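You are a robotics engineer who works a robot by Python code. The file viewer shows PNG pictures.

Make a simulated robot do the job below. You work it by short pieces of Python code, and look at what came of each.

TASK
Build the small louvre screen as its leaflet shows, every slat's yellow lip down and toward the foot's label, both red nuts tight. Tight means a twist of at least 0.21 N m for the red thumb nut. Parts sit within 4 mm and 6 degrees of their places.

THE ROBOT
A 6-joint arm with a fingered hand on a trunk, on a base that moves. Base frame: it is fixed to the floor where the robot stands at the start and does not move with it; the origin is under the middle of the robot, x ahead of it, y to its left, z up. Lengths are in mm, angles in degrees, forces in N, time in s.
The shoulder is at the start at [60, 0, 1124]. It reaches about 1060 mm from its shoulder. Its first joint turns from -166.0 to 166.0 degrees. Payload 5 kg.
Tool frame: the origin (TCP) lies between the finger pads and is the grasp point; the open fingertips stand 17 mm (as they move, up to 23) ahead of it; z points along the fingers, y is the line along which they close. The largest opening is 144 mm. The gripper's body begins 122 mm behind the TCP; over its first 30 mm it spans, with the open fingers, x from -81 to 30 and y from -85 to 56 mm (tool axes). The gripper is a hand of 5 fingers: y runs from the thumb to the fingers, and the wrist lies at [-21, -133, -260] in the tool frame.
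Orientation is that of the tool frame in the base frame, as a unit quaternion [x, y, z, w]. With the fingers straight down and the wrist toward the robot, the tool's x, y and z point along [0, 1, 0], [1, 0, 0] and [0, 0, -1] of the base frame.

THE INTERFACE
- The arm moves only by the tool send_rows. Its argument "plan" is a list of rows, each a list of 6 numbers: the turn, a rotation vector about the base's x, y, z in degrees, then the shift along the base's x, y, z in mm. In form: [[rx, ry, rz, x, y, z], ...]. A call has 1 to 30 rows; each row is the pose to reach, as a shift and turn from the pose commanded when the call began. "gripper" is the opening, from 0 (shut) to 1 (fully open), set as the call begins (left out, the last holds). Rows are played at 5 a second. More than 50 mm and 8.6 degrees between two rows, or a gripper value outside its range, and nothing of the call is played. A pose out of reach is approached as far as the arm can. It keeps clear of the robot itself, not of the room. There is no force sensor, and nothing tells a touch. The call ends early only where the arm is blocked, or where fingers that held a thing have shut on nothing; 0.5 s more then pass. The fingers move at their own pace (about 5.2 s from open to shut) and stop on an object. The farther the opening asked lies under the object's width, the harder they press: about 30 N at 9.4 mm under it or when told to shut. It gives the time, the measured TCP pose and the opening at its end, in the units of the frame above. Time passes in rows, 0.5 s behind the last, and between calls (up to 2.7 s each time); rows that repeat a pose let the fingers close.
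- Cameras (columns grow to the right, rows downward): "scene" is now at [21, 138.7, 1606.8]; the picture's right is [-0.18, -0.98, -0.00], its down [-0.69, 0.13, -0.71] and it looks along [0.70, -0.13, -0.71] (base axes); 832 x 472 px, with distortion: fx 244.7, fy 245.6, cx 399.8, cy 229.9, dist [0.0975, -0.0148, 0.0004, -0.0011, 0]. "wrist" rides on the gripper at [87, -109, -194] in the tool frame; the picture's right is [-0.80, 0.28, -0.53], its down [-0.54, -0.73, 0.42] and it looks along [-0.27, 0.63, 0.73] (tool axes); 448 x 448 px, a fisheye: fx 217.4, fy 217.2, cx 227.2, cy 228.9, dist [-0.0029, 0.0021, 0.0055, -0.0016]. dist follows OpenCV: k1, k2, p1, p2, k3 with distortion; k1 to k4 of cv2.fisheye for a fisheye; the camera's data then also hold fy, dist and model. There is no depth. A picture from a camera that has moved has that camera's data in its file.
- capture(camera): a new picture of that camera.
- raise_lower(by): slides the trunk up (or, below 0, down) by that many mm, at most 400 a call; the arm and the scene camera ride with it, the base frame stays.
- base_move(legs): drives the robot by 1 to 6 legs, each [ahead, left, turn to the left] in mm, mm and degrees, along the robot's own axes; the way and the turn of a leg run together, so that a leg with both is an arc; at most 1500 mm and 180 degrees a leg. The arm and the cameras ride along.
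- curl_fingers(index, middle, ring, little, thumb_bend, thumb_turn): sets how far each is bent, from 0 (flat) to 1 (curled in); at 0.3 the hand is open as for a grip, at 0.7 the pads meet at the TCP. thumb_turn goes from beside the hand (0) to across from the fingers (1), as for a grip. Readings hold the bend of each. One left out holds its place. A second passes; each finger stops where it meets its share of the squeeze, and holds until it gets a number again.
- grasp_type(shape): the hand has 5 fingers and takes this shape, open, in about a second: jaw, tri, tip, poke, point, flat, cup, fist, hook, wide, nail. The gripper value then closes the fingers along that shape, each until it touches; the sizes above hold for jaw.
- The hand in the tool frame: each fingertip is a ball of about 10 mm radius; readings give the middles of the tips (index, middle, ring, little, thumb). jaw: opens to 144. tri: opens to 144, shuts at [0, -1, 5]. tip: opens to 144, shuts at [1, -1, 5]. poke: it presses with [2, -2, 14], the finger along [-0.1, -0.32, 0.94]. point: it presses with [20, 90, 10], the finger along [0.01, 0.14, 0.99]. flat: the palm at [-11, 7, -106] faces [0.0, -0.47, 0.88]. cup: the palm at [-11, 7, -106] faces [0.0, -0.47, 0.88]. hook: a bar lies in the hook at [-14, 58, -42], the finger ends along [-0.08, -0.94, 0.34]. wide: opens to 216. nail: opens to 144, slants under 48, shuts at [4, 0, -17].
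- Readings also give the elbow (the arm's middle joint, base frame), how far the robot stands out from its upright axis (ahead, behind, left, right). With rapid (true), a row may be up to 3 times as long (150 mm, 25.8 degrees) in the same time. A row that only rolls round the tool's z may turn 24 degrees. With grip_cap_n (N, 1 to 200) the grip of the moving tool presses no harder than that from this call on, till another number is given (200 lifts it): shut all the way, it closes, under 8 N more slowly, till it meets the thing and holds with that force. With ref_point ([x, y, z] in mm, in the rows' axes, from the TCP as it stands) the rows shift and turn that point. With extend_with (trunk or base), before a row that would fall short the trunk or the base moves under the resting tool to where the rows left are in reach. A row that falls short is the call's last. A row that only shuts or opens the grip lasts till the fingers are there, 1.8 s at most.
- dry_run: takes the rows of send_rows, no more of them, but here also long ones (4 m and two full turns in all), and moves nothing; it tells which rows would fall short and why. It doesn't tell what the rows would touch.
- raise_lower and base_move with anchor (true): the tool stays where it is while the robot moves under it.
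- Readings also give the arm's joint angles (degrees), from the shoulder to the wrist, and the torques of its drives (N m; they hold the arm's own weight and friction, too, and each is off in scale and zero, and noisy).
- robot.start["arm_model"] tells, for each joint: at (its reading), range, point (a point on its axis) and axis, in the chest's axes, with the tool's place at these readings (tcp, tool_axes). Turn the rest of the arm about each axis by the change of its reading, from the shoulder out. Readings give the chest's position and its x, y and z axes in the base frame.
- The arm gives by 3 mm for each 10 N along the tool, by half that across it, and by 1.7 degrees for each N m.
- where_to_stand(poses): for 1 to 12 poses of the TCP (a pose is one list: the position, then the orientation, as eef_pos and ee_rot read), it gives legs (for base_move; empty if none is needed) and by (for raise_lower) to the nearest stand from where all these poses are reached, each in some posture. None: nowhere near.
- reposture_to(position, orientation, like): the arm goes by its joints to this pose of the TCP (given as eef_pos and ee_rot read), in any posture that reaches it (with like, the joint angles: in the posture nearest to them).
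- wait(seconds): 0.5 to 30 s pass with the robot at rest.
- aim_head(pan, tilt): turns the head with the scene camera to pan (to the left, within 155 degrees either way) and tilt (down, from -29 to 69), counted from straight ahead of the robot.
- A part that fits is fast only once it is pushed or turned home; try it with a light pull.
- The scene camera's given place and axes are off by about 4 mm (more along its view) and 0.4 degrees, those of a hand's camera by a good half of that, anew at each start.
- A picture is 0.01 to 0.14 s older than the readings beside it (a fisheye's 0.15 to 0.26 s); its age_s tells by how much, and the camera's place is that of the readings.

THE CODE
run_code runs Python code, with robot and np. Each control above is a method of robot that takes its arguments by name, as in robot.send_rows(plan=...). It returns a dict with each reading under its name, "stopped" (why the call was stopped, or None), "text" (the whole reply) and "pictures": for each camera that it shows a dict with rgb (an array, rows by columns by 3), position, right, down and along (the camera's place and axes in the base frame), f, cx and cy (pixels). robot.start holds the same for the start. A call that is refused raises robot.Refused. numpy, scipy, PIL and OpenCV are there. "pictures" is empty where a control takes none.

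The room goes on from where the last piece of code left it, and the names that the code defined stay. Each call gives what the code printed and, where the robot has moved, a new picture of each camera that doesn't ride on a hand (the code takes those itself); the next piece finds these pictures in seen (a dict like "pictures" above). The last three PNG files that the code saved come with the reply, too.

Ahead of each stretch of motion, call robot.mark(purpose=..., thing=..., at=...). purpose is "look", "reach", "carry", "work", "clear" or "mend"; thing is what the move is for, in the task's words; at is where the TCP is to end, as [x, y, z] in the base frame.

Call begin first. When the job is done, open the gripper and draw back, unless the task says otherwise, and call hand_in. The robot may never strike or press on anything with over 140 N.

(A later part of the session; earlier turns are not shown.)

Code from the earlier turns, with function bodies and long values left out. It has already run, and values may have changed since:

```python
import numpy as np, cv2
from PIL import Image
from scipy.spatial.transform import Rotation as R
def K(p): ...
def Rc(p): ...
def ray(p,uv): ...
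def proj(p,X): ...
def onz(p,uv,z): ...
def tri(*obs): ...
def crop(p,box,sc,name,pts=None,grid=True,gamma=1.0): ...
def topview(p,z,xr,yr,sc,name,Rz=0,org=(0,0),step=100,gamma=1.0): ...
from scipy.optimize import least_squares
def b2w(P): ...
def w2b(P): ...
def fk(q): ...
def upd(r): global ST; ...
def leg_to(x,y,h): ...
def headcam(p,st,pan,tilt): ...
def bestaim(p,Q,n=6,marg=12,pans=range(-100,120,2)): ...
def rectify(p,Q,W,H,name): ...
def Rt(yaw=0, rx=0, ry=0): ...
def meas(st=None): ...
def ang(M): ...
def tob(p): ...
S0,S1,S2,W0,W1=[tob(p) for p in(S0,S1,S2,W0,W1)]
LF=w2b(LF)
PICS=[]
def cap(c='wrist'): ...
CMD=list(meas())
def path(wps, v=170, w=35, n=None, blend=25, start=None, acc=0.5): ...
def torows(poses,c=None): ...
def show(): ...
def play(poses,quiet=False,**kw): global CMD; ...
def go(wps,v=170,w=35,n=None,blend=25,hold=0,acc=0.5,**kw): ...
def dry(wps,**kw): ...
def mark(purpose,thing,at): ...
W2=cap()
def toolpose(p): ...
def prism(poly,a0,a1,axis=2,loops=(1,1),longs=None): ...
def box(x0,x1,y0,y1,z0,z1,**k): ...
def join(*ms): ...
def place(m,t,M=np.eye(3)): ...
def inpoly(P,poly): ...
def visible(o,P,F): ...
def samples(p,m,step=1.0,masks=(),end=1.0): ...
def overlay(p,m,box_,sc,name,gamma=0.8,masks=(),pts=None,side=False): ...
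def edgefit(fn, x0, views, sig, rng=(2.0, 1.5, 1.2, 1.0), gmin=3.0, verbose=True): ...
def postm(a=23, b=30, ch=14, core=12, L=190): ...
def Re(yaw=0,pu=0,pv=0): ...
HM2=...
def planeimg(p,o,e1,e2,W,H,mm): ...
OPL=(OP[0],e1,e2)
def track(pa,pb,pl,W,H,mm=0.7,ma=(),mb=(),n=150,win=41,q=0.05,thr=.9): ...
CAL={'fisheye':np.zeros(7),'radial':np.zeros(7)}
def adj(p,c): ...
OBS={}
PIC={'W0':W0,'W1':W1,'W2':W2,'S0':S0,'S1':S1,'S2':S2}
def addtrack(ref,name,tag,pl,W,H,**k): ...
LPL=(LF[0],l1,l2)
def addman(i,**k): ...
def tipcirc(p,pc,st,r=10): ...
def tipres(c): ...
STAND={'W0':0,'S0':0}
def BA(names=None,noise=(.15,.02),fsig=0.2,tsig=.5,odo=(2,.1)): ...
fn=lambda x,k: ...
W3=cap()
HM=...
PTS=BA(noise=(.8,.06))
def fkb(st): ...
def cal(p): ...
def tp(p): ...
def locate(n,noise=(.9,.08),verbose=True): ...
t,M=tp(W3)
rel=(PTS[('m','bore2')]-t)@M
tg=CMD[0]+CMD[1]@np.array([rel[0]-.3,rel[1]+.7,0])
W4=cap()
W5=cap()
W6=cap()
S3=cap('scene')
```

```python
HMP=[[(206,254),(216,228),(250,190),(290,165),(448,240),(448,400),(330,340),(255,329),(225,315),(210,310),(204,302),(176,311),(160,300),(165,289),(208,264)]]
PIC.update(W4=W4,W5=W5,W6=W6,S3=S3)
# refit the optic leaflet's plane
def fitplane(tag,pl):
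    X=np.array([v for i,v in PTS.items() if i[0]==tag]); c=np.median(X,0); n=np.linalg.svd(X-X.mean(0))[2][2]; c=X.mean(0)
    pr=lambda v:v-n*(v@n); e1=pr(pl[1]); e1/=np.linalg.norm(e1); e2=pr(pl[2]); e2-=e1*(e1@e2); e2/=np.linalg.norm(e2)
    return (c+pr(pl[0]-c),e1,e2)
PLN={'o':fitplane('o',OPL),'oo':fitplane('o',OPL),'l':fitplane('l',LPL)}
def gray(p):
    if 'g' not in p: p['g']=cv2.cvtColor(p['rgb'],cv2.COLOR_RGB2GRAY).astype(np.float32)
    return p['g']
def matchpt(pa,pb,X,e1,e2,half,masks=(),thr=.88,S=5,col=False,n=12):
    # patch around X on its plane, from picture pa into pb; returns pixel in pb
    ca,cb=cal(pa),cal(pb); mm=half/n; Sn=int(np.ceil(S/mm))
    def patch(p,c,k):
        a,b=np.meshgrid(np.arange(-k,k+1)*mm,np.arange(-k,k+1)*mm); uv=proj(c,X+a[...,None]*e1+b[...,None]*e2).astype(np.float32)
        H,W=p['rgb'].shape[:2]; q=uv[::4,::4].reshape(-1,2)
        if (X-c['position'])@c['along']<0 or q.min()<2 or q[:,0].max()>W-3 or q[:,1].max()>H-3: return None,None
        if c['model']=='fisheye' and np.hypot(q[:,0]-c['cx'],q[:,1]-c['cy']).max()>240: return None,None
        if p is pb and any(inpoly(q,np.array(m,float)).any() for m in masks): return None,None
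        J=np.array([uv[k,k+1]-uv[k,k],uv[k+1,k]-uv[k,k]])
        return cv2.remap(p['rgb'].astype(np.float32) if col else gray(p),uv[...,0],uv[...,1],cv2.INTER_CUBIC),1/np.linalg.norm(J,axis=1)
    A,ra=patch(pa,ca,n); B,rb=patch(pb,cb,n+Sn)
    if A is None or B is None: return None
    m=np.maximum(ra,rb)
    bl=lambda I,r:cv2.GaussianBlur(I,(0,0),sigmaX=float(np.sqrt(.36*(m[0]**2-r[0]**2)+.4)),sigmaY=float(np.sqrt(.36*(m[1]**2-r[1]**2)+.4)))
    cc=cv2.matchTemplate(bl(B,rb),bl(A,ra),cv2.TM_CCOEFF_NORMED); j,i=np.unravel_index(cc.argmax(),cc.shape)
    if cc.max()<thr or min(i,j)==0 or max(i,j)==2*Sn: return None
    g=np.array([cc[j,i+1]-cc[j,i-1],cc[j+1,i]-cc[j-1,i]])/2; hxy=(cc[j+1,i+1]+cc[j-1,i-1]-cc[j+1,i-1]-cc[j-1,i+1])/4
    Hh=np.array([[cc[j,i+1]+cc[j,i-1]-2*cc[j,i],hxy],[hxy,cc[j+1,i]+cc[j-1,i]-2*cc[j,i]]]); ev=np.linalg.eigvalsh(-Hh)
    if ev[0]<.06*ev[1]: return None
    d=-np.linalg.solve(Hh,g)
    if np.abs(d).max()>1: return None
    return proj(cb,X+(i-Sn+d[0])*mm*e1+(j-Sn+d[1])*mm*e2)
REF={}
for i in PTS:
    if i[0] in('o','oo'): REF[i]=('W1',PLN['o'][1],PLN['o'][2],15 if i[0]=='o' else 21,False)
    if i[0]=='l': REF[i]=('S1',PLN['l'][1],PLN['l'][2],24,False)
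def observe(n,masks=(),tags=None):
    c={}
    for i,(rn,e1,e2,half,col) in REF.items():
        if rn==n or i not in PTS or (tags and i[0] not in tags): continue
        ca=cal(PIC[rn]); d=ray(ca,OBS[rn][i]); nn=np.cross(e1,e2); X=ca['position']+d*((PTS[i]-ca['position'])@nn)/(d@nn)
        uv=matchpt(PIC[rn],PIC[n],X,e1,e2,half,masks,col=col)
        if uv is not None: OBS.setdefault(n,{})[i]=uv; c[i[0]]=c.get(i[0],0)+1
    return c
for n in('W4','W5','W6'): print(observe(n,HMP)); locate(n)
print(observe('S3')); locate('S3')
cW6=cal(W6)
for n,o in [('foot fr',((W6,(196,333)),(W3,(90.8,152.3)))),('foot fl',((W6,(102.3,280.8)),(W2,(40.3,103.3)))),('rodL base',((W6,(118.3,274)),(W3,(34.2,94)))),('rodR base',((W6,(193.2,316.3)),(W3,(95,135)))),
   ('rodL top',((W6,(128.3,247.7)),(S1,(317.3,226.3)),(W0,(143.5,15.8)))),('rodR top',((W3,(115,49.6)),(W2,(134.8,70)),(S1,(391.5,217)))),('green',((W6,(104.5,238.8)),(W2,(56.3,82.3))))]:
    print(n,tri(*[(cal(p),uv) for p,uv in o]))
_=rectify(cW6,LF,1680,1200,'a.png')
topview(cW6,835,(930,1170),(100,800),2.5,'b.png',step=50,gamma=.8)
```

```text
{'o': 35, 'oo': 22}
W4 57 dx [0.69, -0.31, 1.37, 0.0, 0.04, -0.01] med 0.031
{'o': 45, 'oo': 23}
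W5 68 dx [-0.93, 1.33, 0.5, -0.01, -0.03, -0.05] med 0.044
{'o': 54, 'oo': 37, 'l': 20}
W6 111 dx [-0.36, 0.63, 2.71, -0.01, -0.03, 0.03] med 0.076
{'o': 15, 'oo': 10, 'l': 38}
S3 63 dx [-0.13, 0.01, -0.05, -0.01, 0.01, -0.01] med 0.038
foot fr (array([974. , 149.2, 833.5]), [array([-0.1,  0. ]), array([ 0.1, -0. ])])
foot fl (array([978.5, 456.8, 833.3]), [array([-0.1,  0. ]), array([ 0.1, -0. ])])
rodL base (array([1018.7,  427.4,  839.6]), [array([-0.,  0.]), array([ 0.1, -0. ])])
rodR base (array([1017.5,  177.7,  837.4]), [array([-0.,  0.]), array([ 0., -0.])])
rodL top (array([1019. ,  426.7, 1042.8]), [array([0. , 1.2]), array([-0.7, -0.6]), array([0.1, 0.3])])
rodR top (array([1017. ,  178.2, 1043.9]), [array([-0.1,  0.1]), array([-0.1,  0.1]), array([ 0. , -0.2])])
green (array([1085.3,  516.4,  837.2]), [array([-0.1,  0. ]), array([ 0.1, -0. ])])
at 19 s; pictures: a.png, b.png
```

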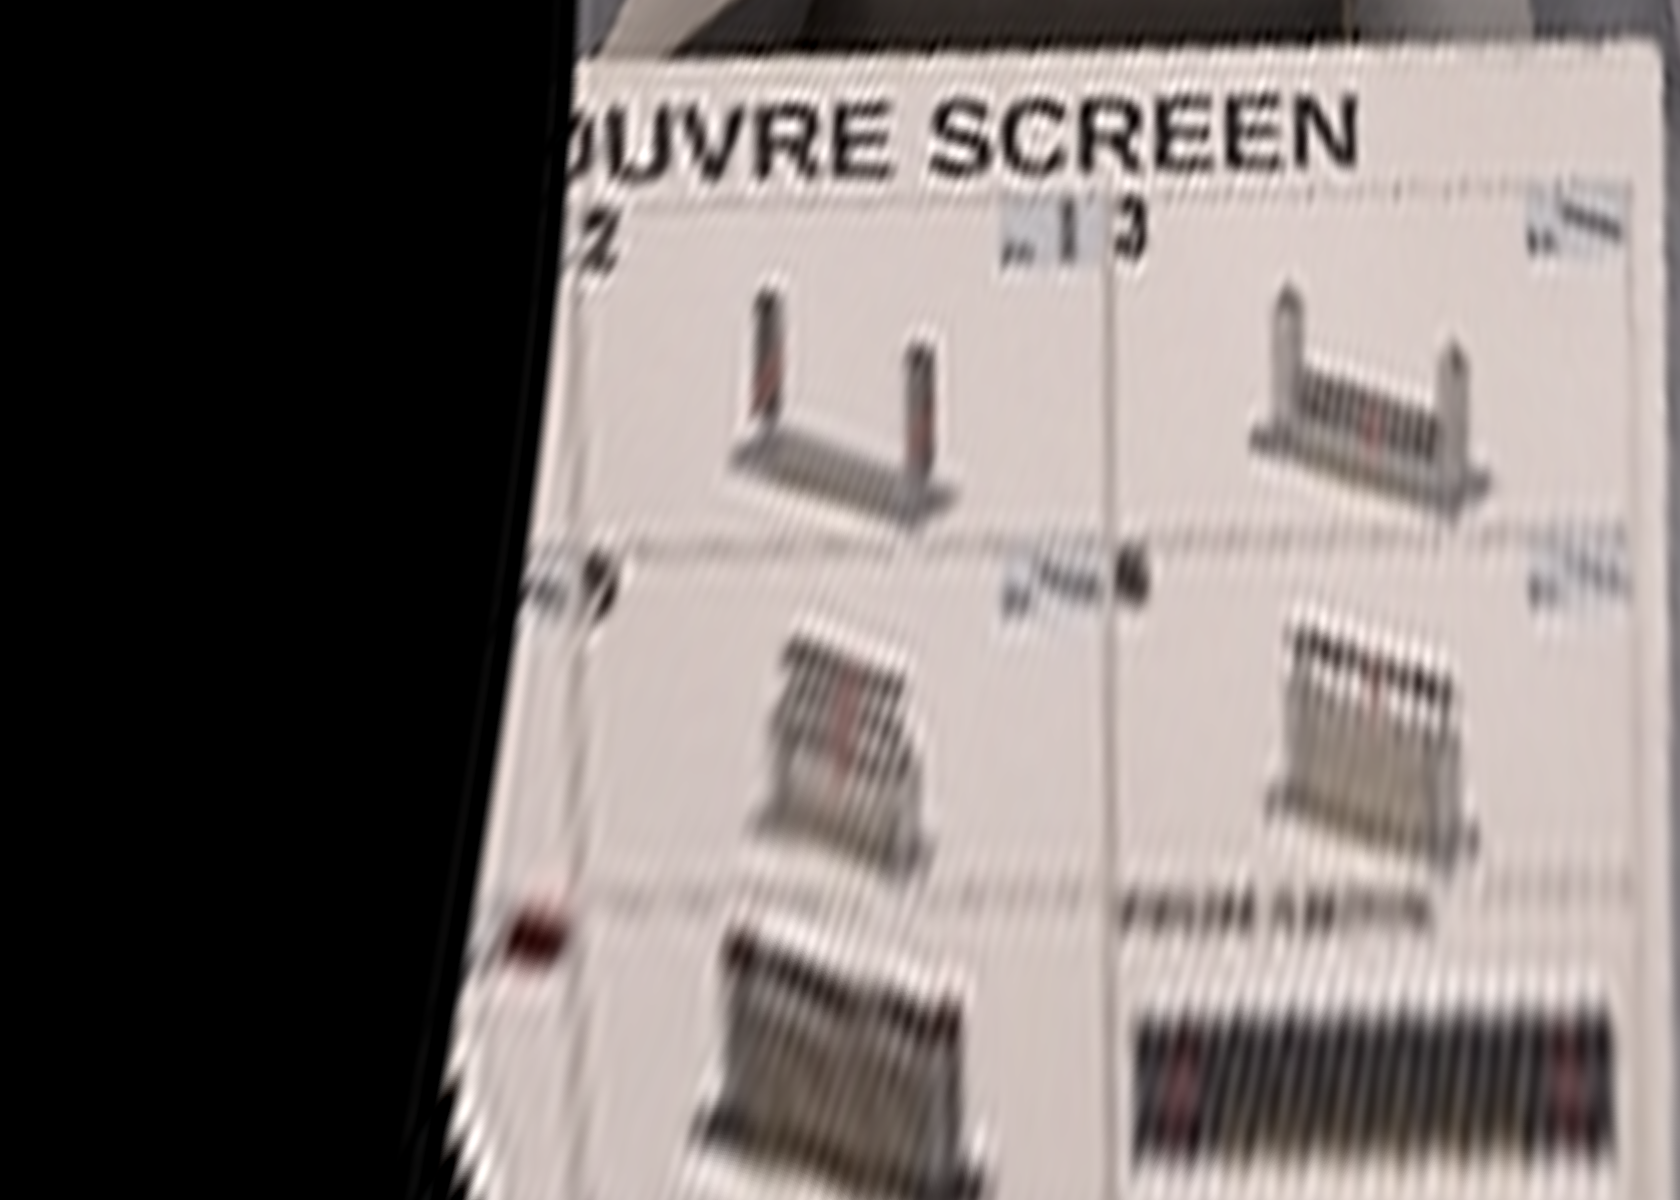

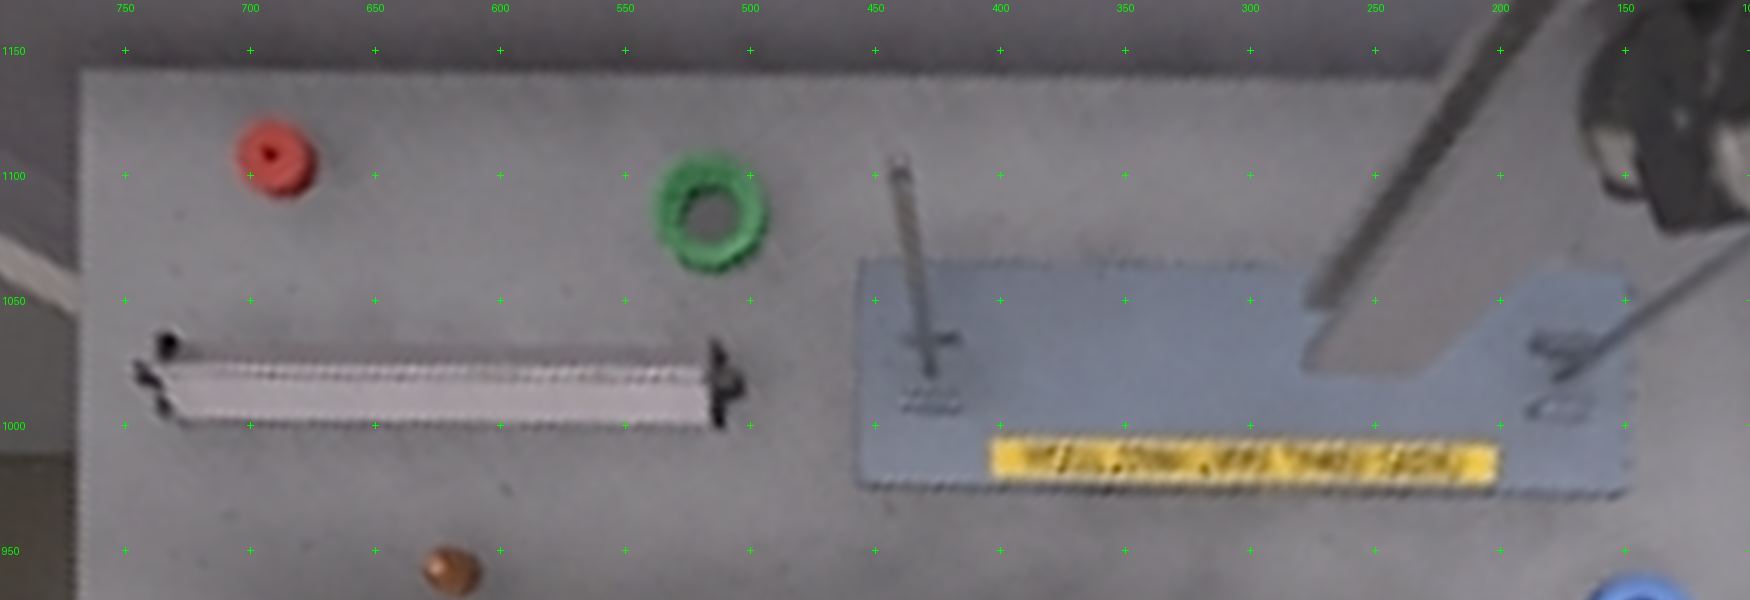

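```python
EU,EV=np.array([1.,0,0]),np.array([0,1.,0])
def newfeat(rn,tag,Xs,half,col=False,e1=EU,e2=EV):
    for X in Xs:
        uv=proj(cal(PIC[rn]),X); i=(tag,)+tuple(np.round(X,1)); OBS.setdefault(rn,{})[i]=uv; PTS[i]=np.array(X,float); REF[i]=(rn,e1,e2,half,col)
newfeat('W6','f',[(987,400,833.5),(985,205,833.5)],11,True)
newfeat('W6','t',[onz(cW6,(108.5,311),823),onz(cW6,(61,253.7),823)],9)
newfeat('W5','t',[onz(cal(W5),uv,823) for uv in[(138,256.3),(128.5,310),(170,313),(211,326.7),(88,309)]],9)
newfeat('W3','h',[PTS[('m','hfl')],PTS[('m','hfr')],onz(cal(W3),(163,279.5),827)],10)
newfeat('W3','h',[PTS[('m','bore')]],6)
newfeat('W3','c',[onz(cal(W3),(104.7,188.5),825)],12,e1=PLN['o'][1],e2=PLN['o'][2])
MASK={'W0':HM2,'W1':HM2,'W2':HM2,'W3':HM,'W4':HMP,'W5':HMP,'W6':HMP}
for n in MASK: print(n,observe(n,MASK[n],tags='fthc'))
addman('rodLtop',W6=(128.2,248.3)); addman('blue',W6=(191.3,350.4),W5=(76.2,199.7))
def BA2(names=None,noise=(.9,.05),fsig=0.15,tsig=.5,iters=12,verbose=True):
    names=names or list(OBS); cnt={}
    for n in names:
        for i in OBS[n]: cnt[i]=cnt.get(i,0)+1
    ids={i:k for k,i in enumerate([i for i in cnt if cnt[i]>1])}
    X=np.array([PTS[i] if i in PTS else tri(*[(cal(PIC[n]),OBS[n][i]) for n in names if i in OBS[n]])[0] for i in ids])
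    D=[(np.array([ids[i] for i in OBS[n] if i in ids]),np.array([OBS[n][i] for i in OBS[n] if i in ids]),np.array([{'m':.25,'o':.15,'oo':.15,'l':.15}.get(i[0],.12) for i in OBS[n] if i in ids])) for n in names]
    x=np.concatenate([CAL['fisheye'],CAL['radial']]+[PIC[n].get('dx',np.zeros(6)) for n in names]); nc=len(x)
    sig=np.concatenate([[2.2,2.2,3.5,.22,.22,.22,fsig,4,4,8,.4,.4,.4,fsig]]+[np.array([noise[0]]*3+[noise[1]]*3)*(1 if STAND.get(n,1)==1 else 2) for n in names])
    def pj(n,c,d,P): return proj(adj(adj(PIC[n],d),c),P)
    for it in range(iters):
        N=nc+3*len(X); Hs=np.zeros((N,N)); g=np.zeros(N); Hs[:nc,:nc]+=np.diag(1/sig**2); g[:nc]+=x/sig**2; Hs[nc:,nc:]+=np.eye(N-nc)*1e-3; meds=[]
        for k,n in enumerate(names):
            I,uv,s_=D[k]; o=0 if PIC[n]['model']=='fisheye' else 7; c=x[o:o+7]; d=x[14+6*k:20+6*k]; f0=pj(n,c,d,X[I]); e=(f0-uv)/s_[:,None]; meds.append(np.median(np.abs(f0-uv)))
            w=1/np.sqrt(1+(e**2).sum(1)/4); J=np.zeros((len(I),2,N))
            for a in range(7): J[:,:,o+a]=(pj(n,c+np.eye(7)[a]*1e-3,d,X[I])-f0)*1e3
            for a in range(6): J[:,:,14+6*k+a]=(pj(n,c,d+np.eye(6)[a]*1e-3,X[I])-f0)*1e3
            for a in range(3): J[np.arange(len(I)),:,nc+3*I+a]=(pj(n,c,d,X[I]+np.eye(3)[a]*1e-3)-f0)*1e3
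            J=(J*(w/s_)[:,None,None]).reshape(-1,N); Hs+=J.T@J; g+=J.T@(e*w[:,None]).ravel()
            if o==0 and 'st' in PIC[n]:
                fe=lambda d:(toolpose(adj(PIC[n],d))[0]-meas(PIC[n]['st'])[0])/(.6 if STAND.get(n,1)==1 else 2)
                e=fe(d); J=np.array([(fe(d+np.eye(6)[a]*1e-3)-e)*1e3 for a in range(6)]).T; sl=slice(14+6*k,20+6*k); Hs[sl,sl]+=J.T@J; g[sl]+=J.T@e
        e=tipres(x[:7]).ravel()/tsig; J=np.array([(tipres(x[:7]+np.eye(7)[a]*1e-3).ravel()/tsig-e)*1e3 for a in range(7)]).T; Hs[:7,:7]+=J.T@J; g[:7]+=J.T@e
        dl=-np.linalg.solve(Hs,g); x=x+dl[:nc]; X=X+dl[nc:].reshape(-1,3)
        if np.abs(dl).max()<.01: break
    sd=np.sqrt(np.diag(np.linalg.inv(Hs)))
    CAL['fisheye']=x[:7].copy(); CAL['radial']=x[7:14].copy()
    for k,n in enumerate(names): PIC[n]['dx']=x[14+6*k:20+6*k].copy()
    for i,k in ids.items(): PTS[i]=X[k]
    print('wrist',x[:7].round(2).tolist(),sd[:7].round(2).tolist()); print('scene',x[7:14].round(2).tolist(),sd[7:14].round(2).tolist())
    if verbose:
        for k,n in enumerate(names): print(n,len(D[k][0]),round(meds[k],3),PIC[n]['dx'].round(2).tolist(), (tp(PIC[n])[0]-meas(PIC[n]['st'])[0], tp(PIC[n])[0]-PIC[n]['cmd'][0]) if n[0]=='W' and 'cmd' in PIC[n] else '')
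ws=[W1,PICS[0],W2,W3,W4,W5,W6]
CAMR=R.from_matrix([meas(p['st'])[1].T@Rc(p) for p in ws]).mean().as_matrix()
d=np.array([(p['position']-meas(p['st'])[0])@(Rc(p)@CAMR.T) for p in ws]); print(d, d.mean(0))
CAMT=np.array([86.6,-109.0,-193.8])
BA2()
for i,X in PTS.items():
    if i[0] in 'mfthc': print(i[0],X,{n:(proj(cal(PIC[n]),X)-OBS[n][i]).round(1).tolist() for n in OBS if i in OBS[n]})
```

```text
W0 {'h': 2, 'c': 1}
W1 {'t': 1, 'h': 2, 'c': 1}
W2 {'f': 2, 't': 2, 'h': 3, 'c': 1}
W3 {'f': 2, 't': 3}
W4 {'f': 2, 't': 3, 'h': 3, 'c': 1}
W5 {'f': 2, 'h': 4, 'c': 1}
W6 {'t': 1, 'h': 2}
[[  86.5 -110.1 -193.9]
 [  86.1 -109.4 -192.7]
 [  85.8 -109.4 -193.6]
 [  83.7 -107.5 -193.8]
 [  87.3 -111.1 -195.1]
 [  85.  -108.9 -194. ]
 [  86.2 -110.1 -195.4]] [  85.8 -109.5 -194.1]
wrist [0.04, 1.59, 3.47, -0.11, 0.03, 0.08, 0.02] [0.44, 0.42, 0.88, 0.07, 0.09, 0.05, 0.08]
scene [2.2, 2.14, -7.0, -0.34, 0.14, -0.0, -0.04] [1.28, 1.32, 1.36, 0.09, 0.08, 0.06, 0.11]
W1 158 0.023 [0.19, -0.86, 0.76, -0.02, 0.02, 0.01] 
W2 87 0.03 [0.36, -0.18, -0.07, -0.03, 0.05, -0.01] (array([-0.2, -1.2,  0.2]), array([-0.8, -0.5,  1. ]))
W0 142 0.032 [0.19, -0.18, 0.01, 0.09, -0.02, 0.0] 
S0 96 0.032 [0.16, -0.45, 0.1, 0.02, -0.02, -0.01] 
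S1 103 0.03 [-0.2, -0.24, -0.03, 0.02, -0.0, 0.01] 
S2 97 0.024 [0.24, 0.27, -0.02, -0.01, 0.0, 0.0] 
W3 85 0.027 [-1.76, -0.86, -1.2, 0.0, -0.08, 0.03] (array([ 0.7, -0.4,  0.1]), array([ 0.7,  0.5, -0.1]))
W4 66 0.021 [0.32, -0.8, 1.17, 0.06, 0.01, -0.01] (array([-0.4,  0.7,  1.1]), array([-0. ,  0.8,  0.1]))
W5 80 0.029 [-1.46, 0.56, -0.08, -0.02, -0.0, -0.01] (array([-0.9, -0.7, -0.8]), array([-0.9, -0.1, -1.9]))
W6 117 0.034 [-0.75, -0.43, 1.44, 0.01, -0.02, 0.02] (array([-0.1,  0.2,  0.3]), array([0.7, 1. , 0.1]))
S3 63 0.023 [0.04, 0.19, -0.06, -0.01, 0.01, -0.0] 
m [ 737.  -149.8 1015. ] {'W1': [-0.0, -0.1], 'W2': [-0.1, 0.0], 'W0': [0.7, 0.5], 'S1': [0.6, 0.4], 'W3': [-0.0, -0.0]}
m [ 713.3 -119.6  825.4] {'W1': [0.4, 0.3], 'W2': [0.3, -0.0], 'W0': [0.0, -0.2], 'S0': [0.0, -0.3], 'S1': [-0.1, 0.2], 'W3': [-0.4, 0.1]}
m [ 713.2 -179.1  826.7] {'W1': [0.2, -0.1], 'W2': [-0.4, -0.1], 'W0': [-0.2, 0.1], 'S0': [-0.1, -0.0], 'S1': [0.2, -0.2], 'W3': [0.1, 0.1]}
m [ 845.8 -227.7  830.1] {'W1': [-0.1, 0.1], 'W2': [-0.0, 0.0], 'S1': [-0.0, -0.2]}
m [ 789.2 -356.6  839.7] {'W1': [-0.1, -0.0], 'W0': [0.2, -0.0], 'S1': [0.2, 0.1], 'W3': [-0.1, -0.1]}
m [918.2 146.8 839.5] {'W1': [0.2, 0.2], 'W2': [0.1, 0.0], 'W0': [0.2, 0.3], 'S0': [0.0, 0.1], 'S1': [-0.1, 0.2], 'W3': [-0.3, -0.5], 'W5': [-0.3, -0.1], 'W6': [0.2, 0.1]}
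m [ 807.2 -150.1 1014.8] {'W1': [0.0, -0.0], 'W3': [-0.0, 0.0]}
f [986.4 401.3 837.2] {'W2': [-0.1, 0.1], 'W3': [0.0, -0.0], 'W4': [-0.0, 0.0], 'W5': [0.0, -0.0], 'W6': [0.1, -0.0]}
f [984.3 207.4 837.1] {'W2': [-0.0, 0.0], 'W3': [-0.0, 0.0], 'W4': [0.0, -0.0], 'W5': [-0.0, 0.0], 'W6': [-0.0, 0.0]}
t [916.3 402.5 823. ] {'W6': [0.5, 0.2]}
t [976.4 601.4 823. ] {'W6': [0.5, 0.3]}
t [895.  -61.9 821.7] {'W3': [-0.0, 0.0], 'W4': [-0.0, -0.0], 'W5': [0.0, 0.0]}
t [ 770.1 -101.6  821.2] {'W2': [-0.1, 0.0], 'W3': [-0.1, 0.0], 'W4': [0.1, -0.0], 'W5': [-0.0, 0.0], 'W6': [0.3, -0.4]}
t [ 809.3 -189.9  826.6] {'W1': [0.1, -0.0], 'W5': [-0.1, 0.0]}
t [ 824.1 -302.9  823. ] {'W5': [0.4, 0.1]}
t [724.7 -22.7 832.5] {'W2': [-0.1, -1.7], 'W3': [0.1, 0.1], 'W4': [-0.1, 0.1], 'W5': [-0.0, -0.3]}
h [ 713.4 -119.6  826.2] {'W1': [-0.1, 0.1], 'W2': [-0.0, -0.1], 'W0': [-0.2, 0.0], 'W3': [0.0, -0.0], 'W4': [0.1, -0.0], 'W5': [-0.0, -0.1], 'W6': [0.2, 0.6]}
h [ 713.2 -179.7  825.1] {'W1': [-0.0, -0.0], 'W2': [0.0, 0.1], 'W0': [0.3, 0.1], 'W3': [-0.0, -0.0], 'W4': [-0.1, -0.0], 'W5': [0.1, -0.0]}
h [ 832.8 -120.4  826.1] {'W2': [-0.1, -0.0], 'W3': [-0.0, 0.1], 'W5': [0.1, -0.1], 'W6': [0.6, -0.3]}
h [ 737.3 -150.4 1013.6] {'W3': [0.0, -0.1], 'W4': [-0.0, 0.0], 'W5': [-0.0, 0.1]}
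c [924.3  68.  827.7] {'W1': [0.1, 0.1], 'W2': [-0.0, 0.0], 'W0': [0.1, -0.2], 'W3': [-0.0, -0.0], 'W4': [-0.1, -0.0], 'W5': [0.1, 0.0]}
at 19 s; pictures: none, as the robot has not moved
```

```python
import scipy.sparse as sp, scipy.sparse.linalg as spl, time
from scipy.spatial import ConvexHull
def cvx(poly,a0,a1,axis=2,poly1=None,lab=None):
    # convex prism (or frustum): returns dict with vertices, planes, labels
    def lift(poly,a):
        poly=np.array(poly,float); n=len(poly)
        return np.c_[poly,np.full(n,a)] if axis==2 else np.c_[poly[:,0],np.full(n,a),poly[:,1]] if axis==1 else np.c_[np.full(n,a),poly]
    A,B=lift(poly,a0),lift(poly if poly1 is None else poly1,a1); V=np.r_[A,B]; c=V.mean(0)
    N=np.r_[np.cross(np.roll(A,-1,0)-A,B-A),[np.eye(3)[axis]]*2]; P=np.r_[A,[A[0],B[0]]]
    N=N/np.linalg.norm(N,axis=1)[:,None]; N*=np.sign(((P-c)*N).sum(1))[:,None]
    n=len(A); E=[(i,(i+1)%n) for i in range(n)]+[(n+i,n+(i+1)%n) for i in range(n)]+[(i,n+i) for i in range(n)]
    if isinstance(lab,str): lab=[lab+str(i) for i in range(n+2)]
    return dict(V=V,N=N,d=(N*P).sum(1),lab=lab,E=E,n=n)
def cbox(x0,x1,y0,y1,z0,z1,lab): return cvx([(x0,y0),(x1,y0),(x1,y1),(x0,y1)],z0,z1,lab=lab)   # faces: -y,+x,+y,-x,bottom,top
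def ccyl(x,y,r,z0,z1,lab,n=12,r1=None):
    th=np.arange(n)*2*np.pi/n; k=2/(1+np.cos(np.pi/n)); f=lambda r:np.c_[x+r*k*np.cos(th),y+r*k*np.sin(th)]
    return cvx(f(r),z0,z1,poly1=f(r1 or r),lab=[lab+'s']*n+[lab+'b',lab+'t'])
def put(parts,t,M=np.eye(3),pre=''):
    out=[]
    for q in parts:
        N=q['N']@M.T; out.append(dict(V=q['V']@M.T+t,N=N,d=q['d']+N@np.array(t,float),lab=[pre+l for l in q['lab']],E=q['E'],n=q['n']))
    return out
def wire(parts):
    E=[];F=[]
    for q in parts:
        V=q['V'];n=q['n']; E+=[(V[a],V[b]) for k,(a,b) in enumerate(q['E']) if n<8 or k<2*n or k%3==0]; F+=[V[:n],V[n:]]+[V[[i,(i+1)%n,n+(i+1)%n,n+i]] for i in range(n)]
    return E,F
PSF={'fisheye':(0.55,0.3),'radial':(0.55,0.3)}
class View:
    def __init__(s,p,parts,masks=(),ss=4,pad=3,cell=10,only=None):
        s.p=p; s.ss=ss; H,W=p['rgb'].shape[:2]; m=np.zeros((H,W),np.uint8); s.pm=[]
        for q in parts:
            V=q['V']; P=np.concatenate([V[a]+np.linspace(0,1,9)[:,None]*(V[b]-V[a]) for a,b in q['E']]); k=np.zeros((H,W),np.uint8)
            cv2.fillConvexPoly(k,cv2.convexHull(np.round(np.clip(proj(p,P),-2000,2000)).astype(np.int32)),1); s.pm.append(cv2.dilate(k,np.ones((9,9),np.uint8)))
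            if only is None or any(q['lab'][0].startswith(o) for o in only): m|=k
        m=cv2.dilate(m,cv2.getStructuringElement(cv2.MORPH_ELLIPSE,(2*pad+1,2*pad+1)))
        for mk in masks: cv2.fillPoly(m,[np.array(mk).round().astype(np.int32)],0)
        yy,xx=np.mgrid[:H,:W]
        if p['model']=='fisheye': m[np.hypot(xx-p['cx'],yy-p['cy'])>240]=0
        ys,xs=np.nonzero(m); s.x0,s.y0,s.x1,s.y1=max(xs.min()-3,0),max(ys.min()-3,0),min(xs.max()+4,W),min(ys.max()+4,H)
        sl=(slice(s.y0,s.y1),slice(s.x0,s.x1)); s.m=m[sl]>0; s.h,s.w=s.m.shape; s.y=p['rgb'][sl][s.m].astype(float)
        big=cv2.dilate(m,np.ones((7,7),np.uint8))[sl]>0; by,bx=np.nonzero(big); s.pix=np.repeat(by*s.w+bx,ss*ss)
        k=np.arange(ss*ss); ox=(k+.5)/ss/ss-.5; oy=((k*(ss+1))%(ss*ss)+.5)/ss/ss-.5
        s.D=ray(p,np.c_[(bx[:,None]+s.x0+ox).ravel(),(by[:,None]+s.y0+oy).ravel()])
        s.idx=[np.nonzero(np.repeat(k[sl][big],ss*ss))[0] for k in s.pm]
        s.labs=['bg']+sorted({l for q in parts for l in q['lab']}); s.li={l:i for i,l in enumerate(s.labs)}
        py,px=np.nonzero(s.m); s.gw=s.w//cell+2; s.gh=s.h//cell+2; fx,fy=px/cell,py/cell; ix,iy=fx.astype(int),fy.astype(int); fx=fx-ix; fy=fy-iy
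        s.B=sp.csr_matrix((np.r_[(1-fx)*(1-fy),fx*(1-fy),(1-fx)*fy,fx*fy],(np.tile(np.arange(len(px)),4),np.r_[iy*s.gw+ix,iy*s.gw+ix+1,(iy+1)*s.gw+ix,(iy+1)*s.gw+ix+1])),shape=(len(px),s.gw*s.gh))
        d1=lambda n:sp.diags([-1,1],[0,1],shape=(n-1,n),dtype=float); G=sp.vstack([sp.kron(sp.eye(s.gh),d1(s.gw)),sp.kron(d1(s.gh),sp.eye(s.gw))]); s.L=(G.T@G)
        s.wt=np.ones(len(px))
    def cov(s,parts):
        o=s.p['position']; T=np.full(len(s.D),1e9); L=np.zeros(len(s.D),int)
        for q,I in zip(parts,s.idx):
            if len(I)==0: continue
            den=s.D[I]@q['N'].T; t=(q['d']-q['N']@o)/np.where(np.abs(den)<1e-9,1e-9,den)
            te=np.where(den<0,t,-1e9); f=te.argmax(1); te=te.max(1); tx=np.where(den>=0,t,1e9).min(1)
            ok=(te<tx)&(te>0)&(te<T[I]); J=I[ok]; T[J]=te[ok]; L[J]=np.array([s.li[l] for l in q['lab']])[f[ok]]
        C=np.bincount(L*s.h*s.w+s.pix,minlength=len(s.labs)*s.h*s.w).reshape(-1,s.h,s.w).astype(np.float32)/s.ss**2
        sg,a=PSF[s.p['model']]; out=np.zeros((len(s.labs),len(s.y)))
        for l in range(1,len(C)):
            if C[l].any():
                g=cv2.GaussianBlur(C[l],(0,0),sg); out[l]=((1+a)*g-a*cv2.GaussianBlur(g,(0,0),1.0))[s.m]
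        out[0]=1-out[1:].sum(0)
        return out
    def colors(s,C,lam=1.5):
        act=[l for l in range(len(C)) if np.abs(C[l]).sum()>.3]; A=sp.hstack([sp.diags(C[l])@s.B for l in act]).tocsr(); A.eliminate_zeros(); ng=s.B.shape[1]; mu=s.y.mean(0)
        Rg=sp.block_diag([s.L*(lam*(.15 if l==0 else 1))+sp.eye(ng)*.05/ng for l in act])
        for it in range(2):
            Aw=sp.diags(s.wt)@A; lu=spl.splu((A.T@Aw+Rg).tocsc()); c=lu.solve(Aw.T@(s.y-mu)); r=A@c+mu-s.y
            if it==0: s.wt=1/(1+(r**2).mean(1)/36)
        F=np.zeros((len(C),len(s.y),3))
        for k,l in enumerate(act): F[l]=s.B@c[k*ng:(k+1)*ng]
        s.r=r; return F,r,Aw,lu
    def img(s,sc=8,gamma=.8):
        a=s.p['rgb'][s.y0:s.y1,s.x0:s.x1].astype(float); b=a*.5; b[s.m]=s.y+s.r; c=a*0+100; c[s.m]=128+3*s.r
        f=lambda a:255*(np.clip(a,0,255)/255)**gamma
        im=np.concatenate([f(a),f(b),np.clip(c,0,255)],0 if s.w>s.h else 1).astype(np.uint8); sc=min(sc,1600/max(im.shape[:2]))
        return Image.fromarray(im).resize((int(im.shape[1]*sc),int(im.shape[0]*sc)),Image.BICUBIC)
def pfit(fn,x0,views,sig,step=None,iters=8,verbose=True,xs=None,**kw):
    x0=np.array(x0,float); x=x0.copy() if xs is None else np.array(xs,float); sig=np.array(sig,float); fr=np.nonzero(sig>0)[0]
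    step=np.full(len(x),.3) if step is None else np.array(step,float)
    Vs=[View(p,fn(x,k),masks,**kw) for k,(p,masks) in enumerate(views)]; prev=None
    for it in range(iters):
        Hs=np.diag(1/sig[fr]**2); g=(x-x0)[fr]/sig[fr]**2; cost=[]
        for k,v in enumerate(Vs):
            F,r,Aw,lu=v.colors(v.cov(fn(x,k))); cost.append(round(float(np.log1p((r**2).mean(1)/36).mean()),3))
            J=[]
            for j in fr:
                dx=np.zeros(len(x)); dx[j]=step[j]; pa,pb=fn(x+dx,k),fn(x-dx,k)
                J.append(np.zeros((len(r),3)) if all(np.allclose(a['V'],b['V']) for a,b in zip(pa,pb)) else np.einsum('lp,lpc->pc',v.cov(pa)-v.cov(pb),F)/(2*step[j]))
            J=np.array(J)
            for c in range(3):
                Jc=J[:,:,c].T; AJ=Aw.T@Jc; Hs+=(Jc.T@(Jc*v.wt[:,None])-AJ.T@lu.solve(AJ))/150; g+=Jc.T@(r[:,c]*v.wt)/150
        dl=-np.linalg.solve(Hs,g)
        if prev is not None and dl@Hs@prev>0: dl*=1.5
        dl/=max(1,np.abs(dl/step[fr]).max()/6); prev=dl; x[fr]+=dl
        if np.abs(dl/step[fr]).max()<.08: break
    sd=np.zeros(len(x)); sd[fr]=np.sqrt(np.diag(np.linalg.inv(Hs)))
    if verbose: print('pfit',x.round(2).tolist(),'\n  sd',sd.round(2).tolist(),'cost',cost,'it',it)
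    pfit.V=Vs; pfit.sd=sd; pfit.cost=cost
    return x
def postp(a=18,b=28,ch=10,core=10,L=188,fl=1.2,fh=10,bore=6.7,dz=0):
    # origin at bottom centre
    a,b,ch,core=a/2,b/2,ch/2,core/2; P=[]
    for s_,n in((-1,'f'),(1,'r')):
        x0,x1=sorted((s_*ch,s_*a)); sq=lambda o:[(x0+o,-b),(x1+o,-b),(x1+o,b),(x0+o,b)]
        P.append(cbox(x0,x1,-b,b,0,L-fh,n)); P.append(cvx(sq(0),L-fh,L+dz,poly1=sq(s_*fl),lab=[n+'0',n+'x1',n+'2',n+'x3',n+'4',n+'5']))
    P.append(cbox(-ch,ch,-core,core,0,L,'c')); q=ccyl(0,0,bore/2,L-1,L+.01,'h'); q['lab']=['h']*14; P.append(q)
    return P
t0=time.time()
def holder(): return [cbox(713.3,833,-179.8,-119.8,822,826,'H')]
fn=lambda x,k: put(postp(*x[6:15]),x[:3],Re(*x[3:6]),'P')+holder()
xp=pfit(fn,[737,-149.8,826,0,0,0,18.5,28,10,10,189,1.2,10,6.7,0],[(cal(W1),[]),(cal(W2),HM2),(cal(W3),HM),(cal(W4),HM)],[1,1,0,1,.1,.1,1,1,1,1,2,1,4,1,1],step=[.3,.3,.3,1,.1,.1,.4,.4,.4,.4,.4,.3,2,.4,.4],only=['P'])
print(time.time()-t0)
pfit.V[2].img(12).save('a.png'); pfit.V[0].img(12).save('b.png')
```

```text
pfit [737.15, -149.82, 826.0, -0.6, 0.12, -0.06, 18.88, 28.17, 9.37, 11.6, 188.7, 0.79, 8.09, 6.88, 0.16] 
  sd [0.04, 0.06, 0.0, 0.06, 0.02, 0.01, 0.05, 0.05, 0.03, 0.07, 0.04, 0.02, 0.36, 0.04, 0.06] cost [0.477, 0.532, 0.487, 0.538] it 7
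16.799314260482788
at 19 s; pictures: a.png, b.png
```

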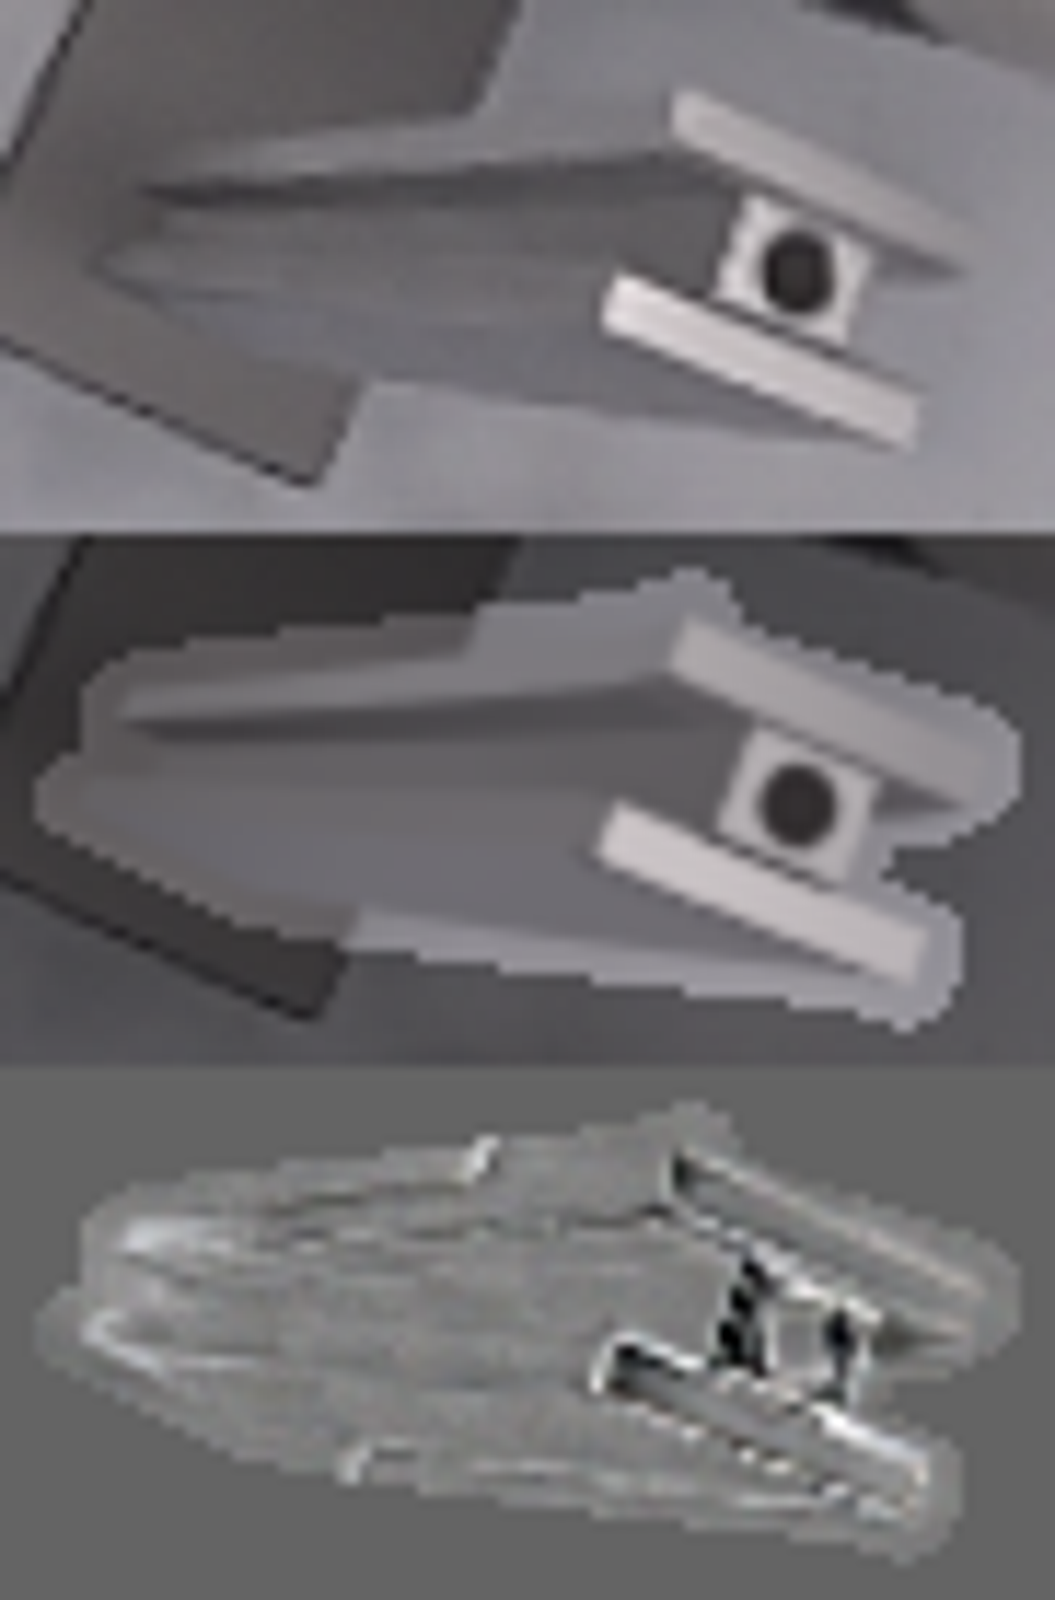

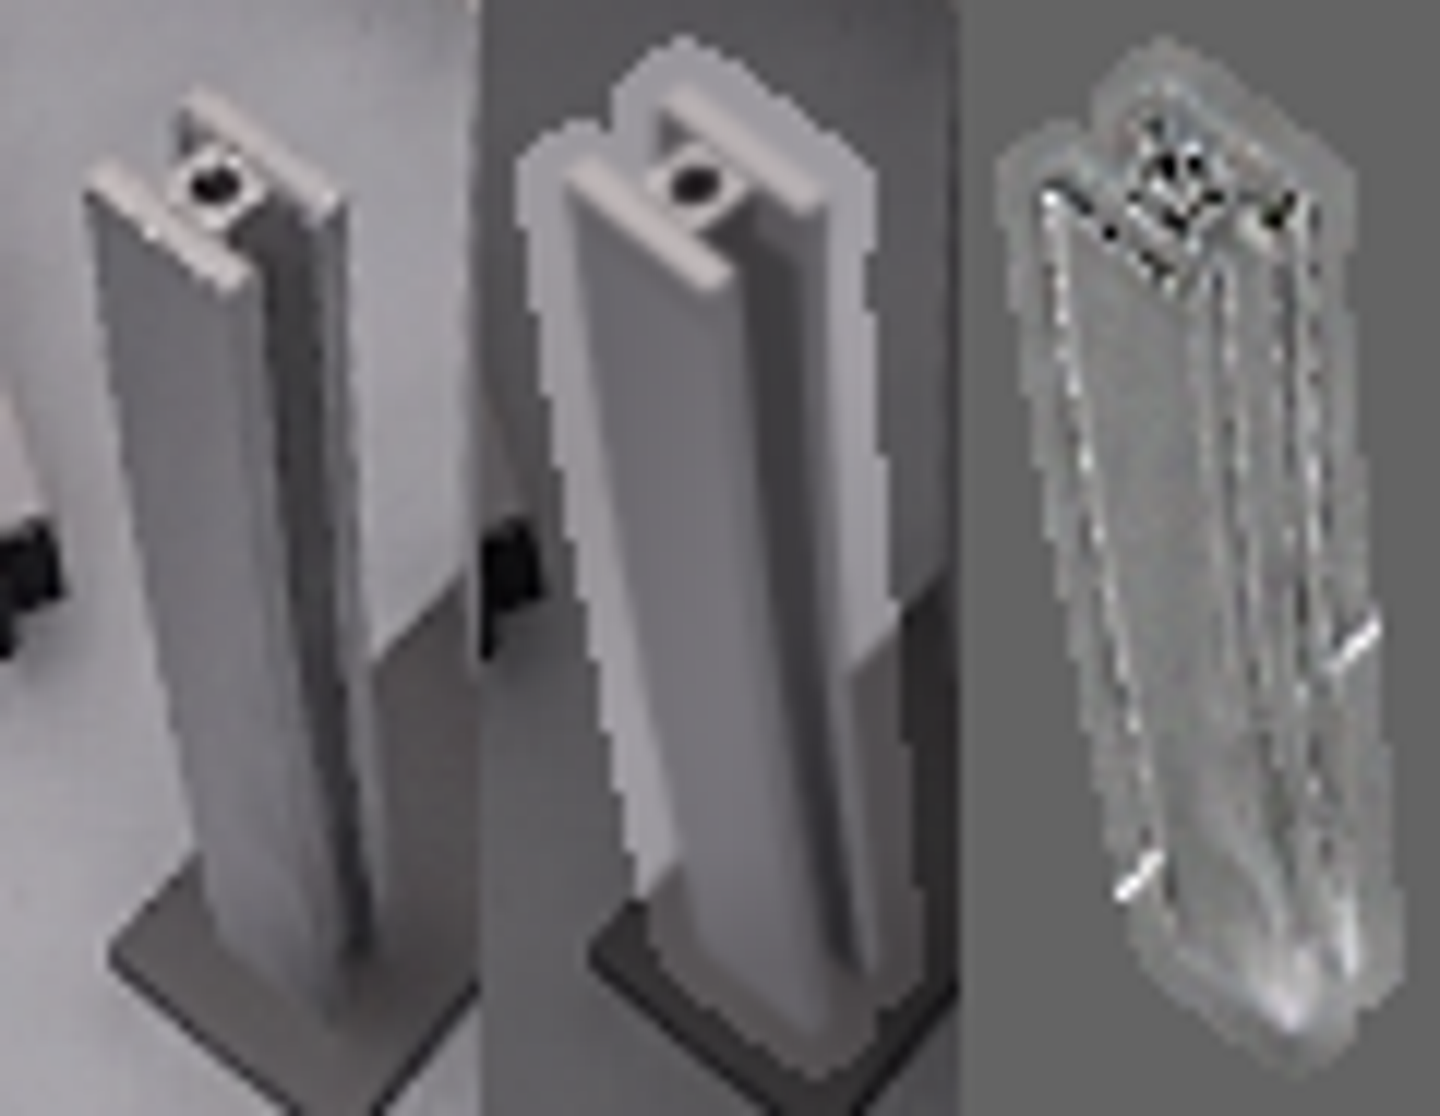

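```python
for ps in[(.3,.3),(.3,.6),(.4,.3),(.4,.6),(.4,1.),(.5,.6),(.5,1.),(.5,1.4),(.6,1.4)]:
    PSF['fisheye']=ps; print(ps,[round(float(np.log1p((v.colors(v.cov(fn(xp,0)))[1]**2).mean(1)/36).mean()),3) for v in pfit.V])
```

```text
(0.3, 0.3) [0.423, 0.635, 0.547, 0.628]
(0.3, 0.6) [0.431, 0.672, 0.577, 0.672]
(0.4, 0.3) [0.419, 0.596, 0.519, 0.595]
(0.4, 0.6) [0.412, 0.625, 0.539, 0.628]
(0.4, 1.0) [0.43, 0.664, 0.578, 0.681]
(0.5, 0.6) [0.419, 0.558, 0.491, 0.561]
(0.5, 1.0) [0.403, 0.579, 0.507, 0.592]
(0.5, 1.4) [0.407, 0.601, 0.535, 0.633]
(0.6, 1.4) [0.43, 0.537, 0.48, 0.553]
at 19 s; pictures: none, as the robot has not moved
```

```python
PSF['fisheye']=(.55,1.0); PSF['radial']=(.55,.8)
def footp(w=90,l=310,th=10,d=250,rh=211,rr=2.3,lx=-34,lw=16,ll=200,g=10.3,bt=4,bl=20,bh=5,rods=True):
    # origin: top face centre
    P=[cbox(-w/2,w/2,-l/2,l/2,-th,0,'F')]; q=cbox(lx-lw/2,lx+lw/2,-ll/2,ll/2,0,.2,'L'); q['lab']=['L']*6; P.append(q)
    q=cbox(lx-lw/2+3,lx+lw/2-3,-ll/2+14,ll/2-14,0,.25,'L'); q['lab']=['LT']*6; P.append(q)
    for s_ in(-1,1):
        y=s_*d/2
        if rods: P+=[ccyl(0,y,rr,0,rh-12,'R%d'%s_,n=8),ccyl(0,y,rr+.2,rh-12,rh,'RT%d'%s_,n=8)]
        P+=[cbox(g,g+bt,y-bl/2,y+bl/2,0,bh,'Ba'),cbox(-g-bt,-g,y-bl/2,y+bl/2,0,bh,'Bb')]
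    return P
ff=lambda x,k: put(footp(*x[4:]),x[:3],Re(x[3]))
t0=time.time()
xf=pfit(ff,[1020.5,303,833,-.5,90,309,10,250,211,2.3,-34,16,200,10.3,4,20,5],[(cal(PIC[n]),MASK[n]) for n in('W2','W3','W5','W6')],[3,3,3,1,2,2,2,2,3,.5,2,2,3,1,2,3,2],step=[.5,.5,.5,.2,1,1,.5,1,.5,.3,.5,1,1,.5,.5,1,.5],iters=10)
print(time.time()-t0)
pfit.V[1].img(12).save('a.png'); pfit.V[3].img(12).save('b.png')
```

```text
pfit [1019.44, 303.6, 836.72, -0.71, 89.87, 309.26, 10.56, 249.91, 206.4, 2.85, -33.74, 15.91, 202.15, 9.63, 7.8, 23.97, 2.92] 
  sd [0.06, 0.05, 0.07, 0.01, 0.12, 0.13, 0.1, 0.1, 0.28, 0.04, 0.06, 0.09, 0.27, 0.13, 0.21, 0.29, 0.13] cost [0.661, 0.594, 0.652, 0.468] it 9
33.06105446815491
at 19 s; pictures: a.png, b.png
```

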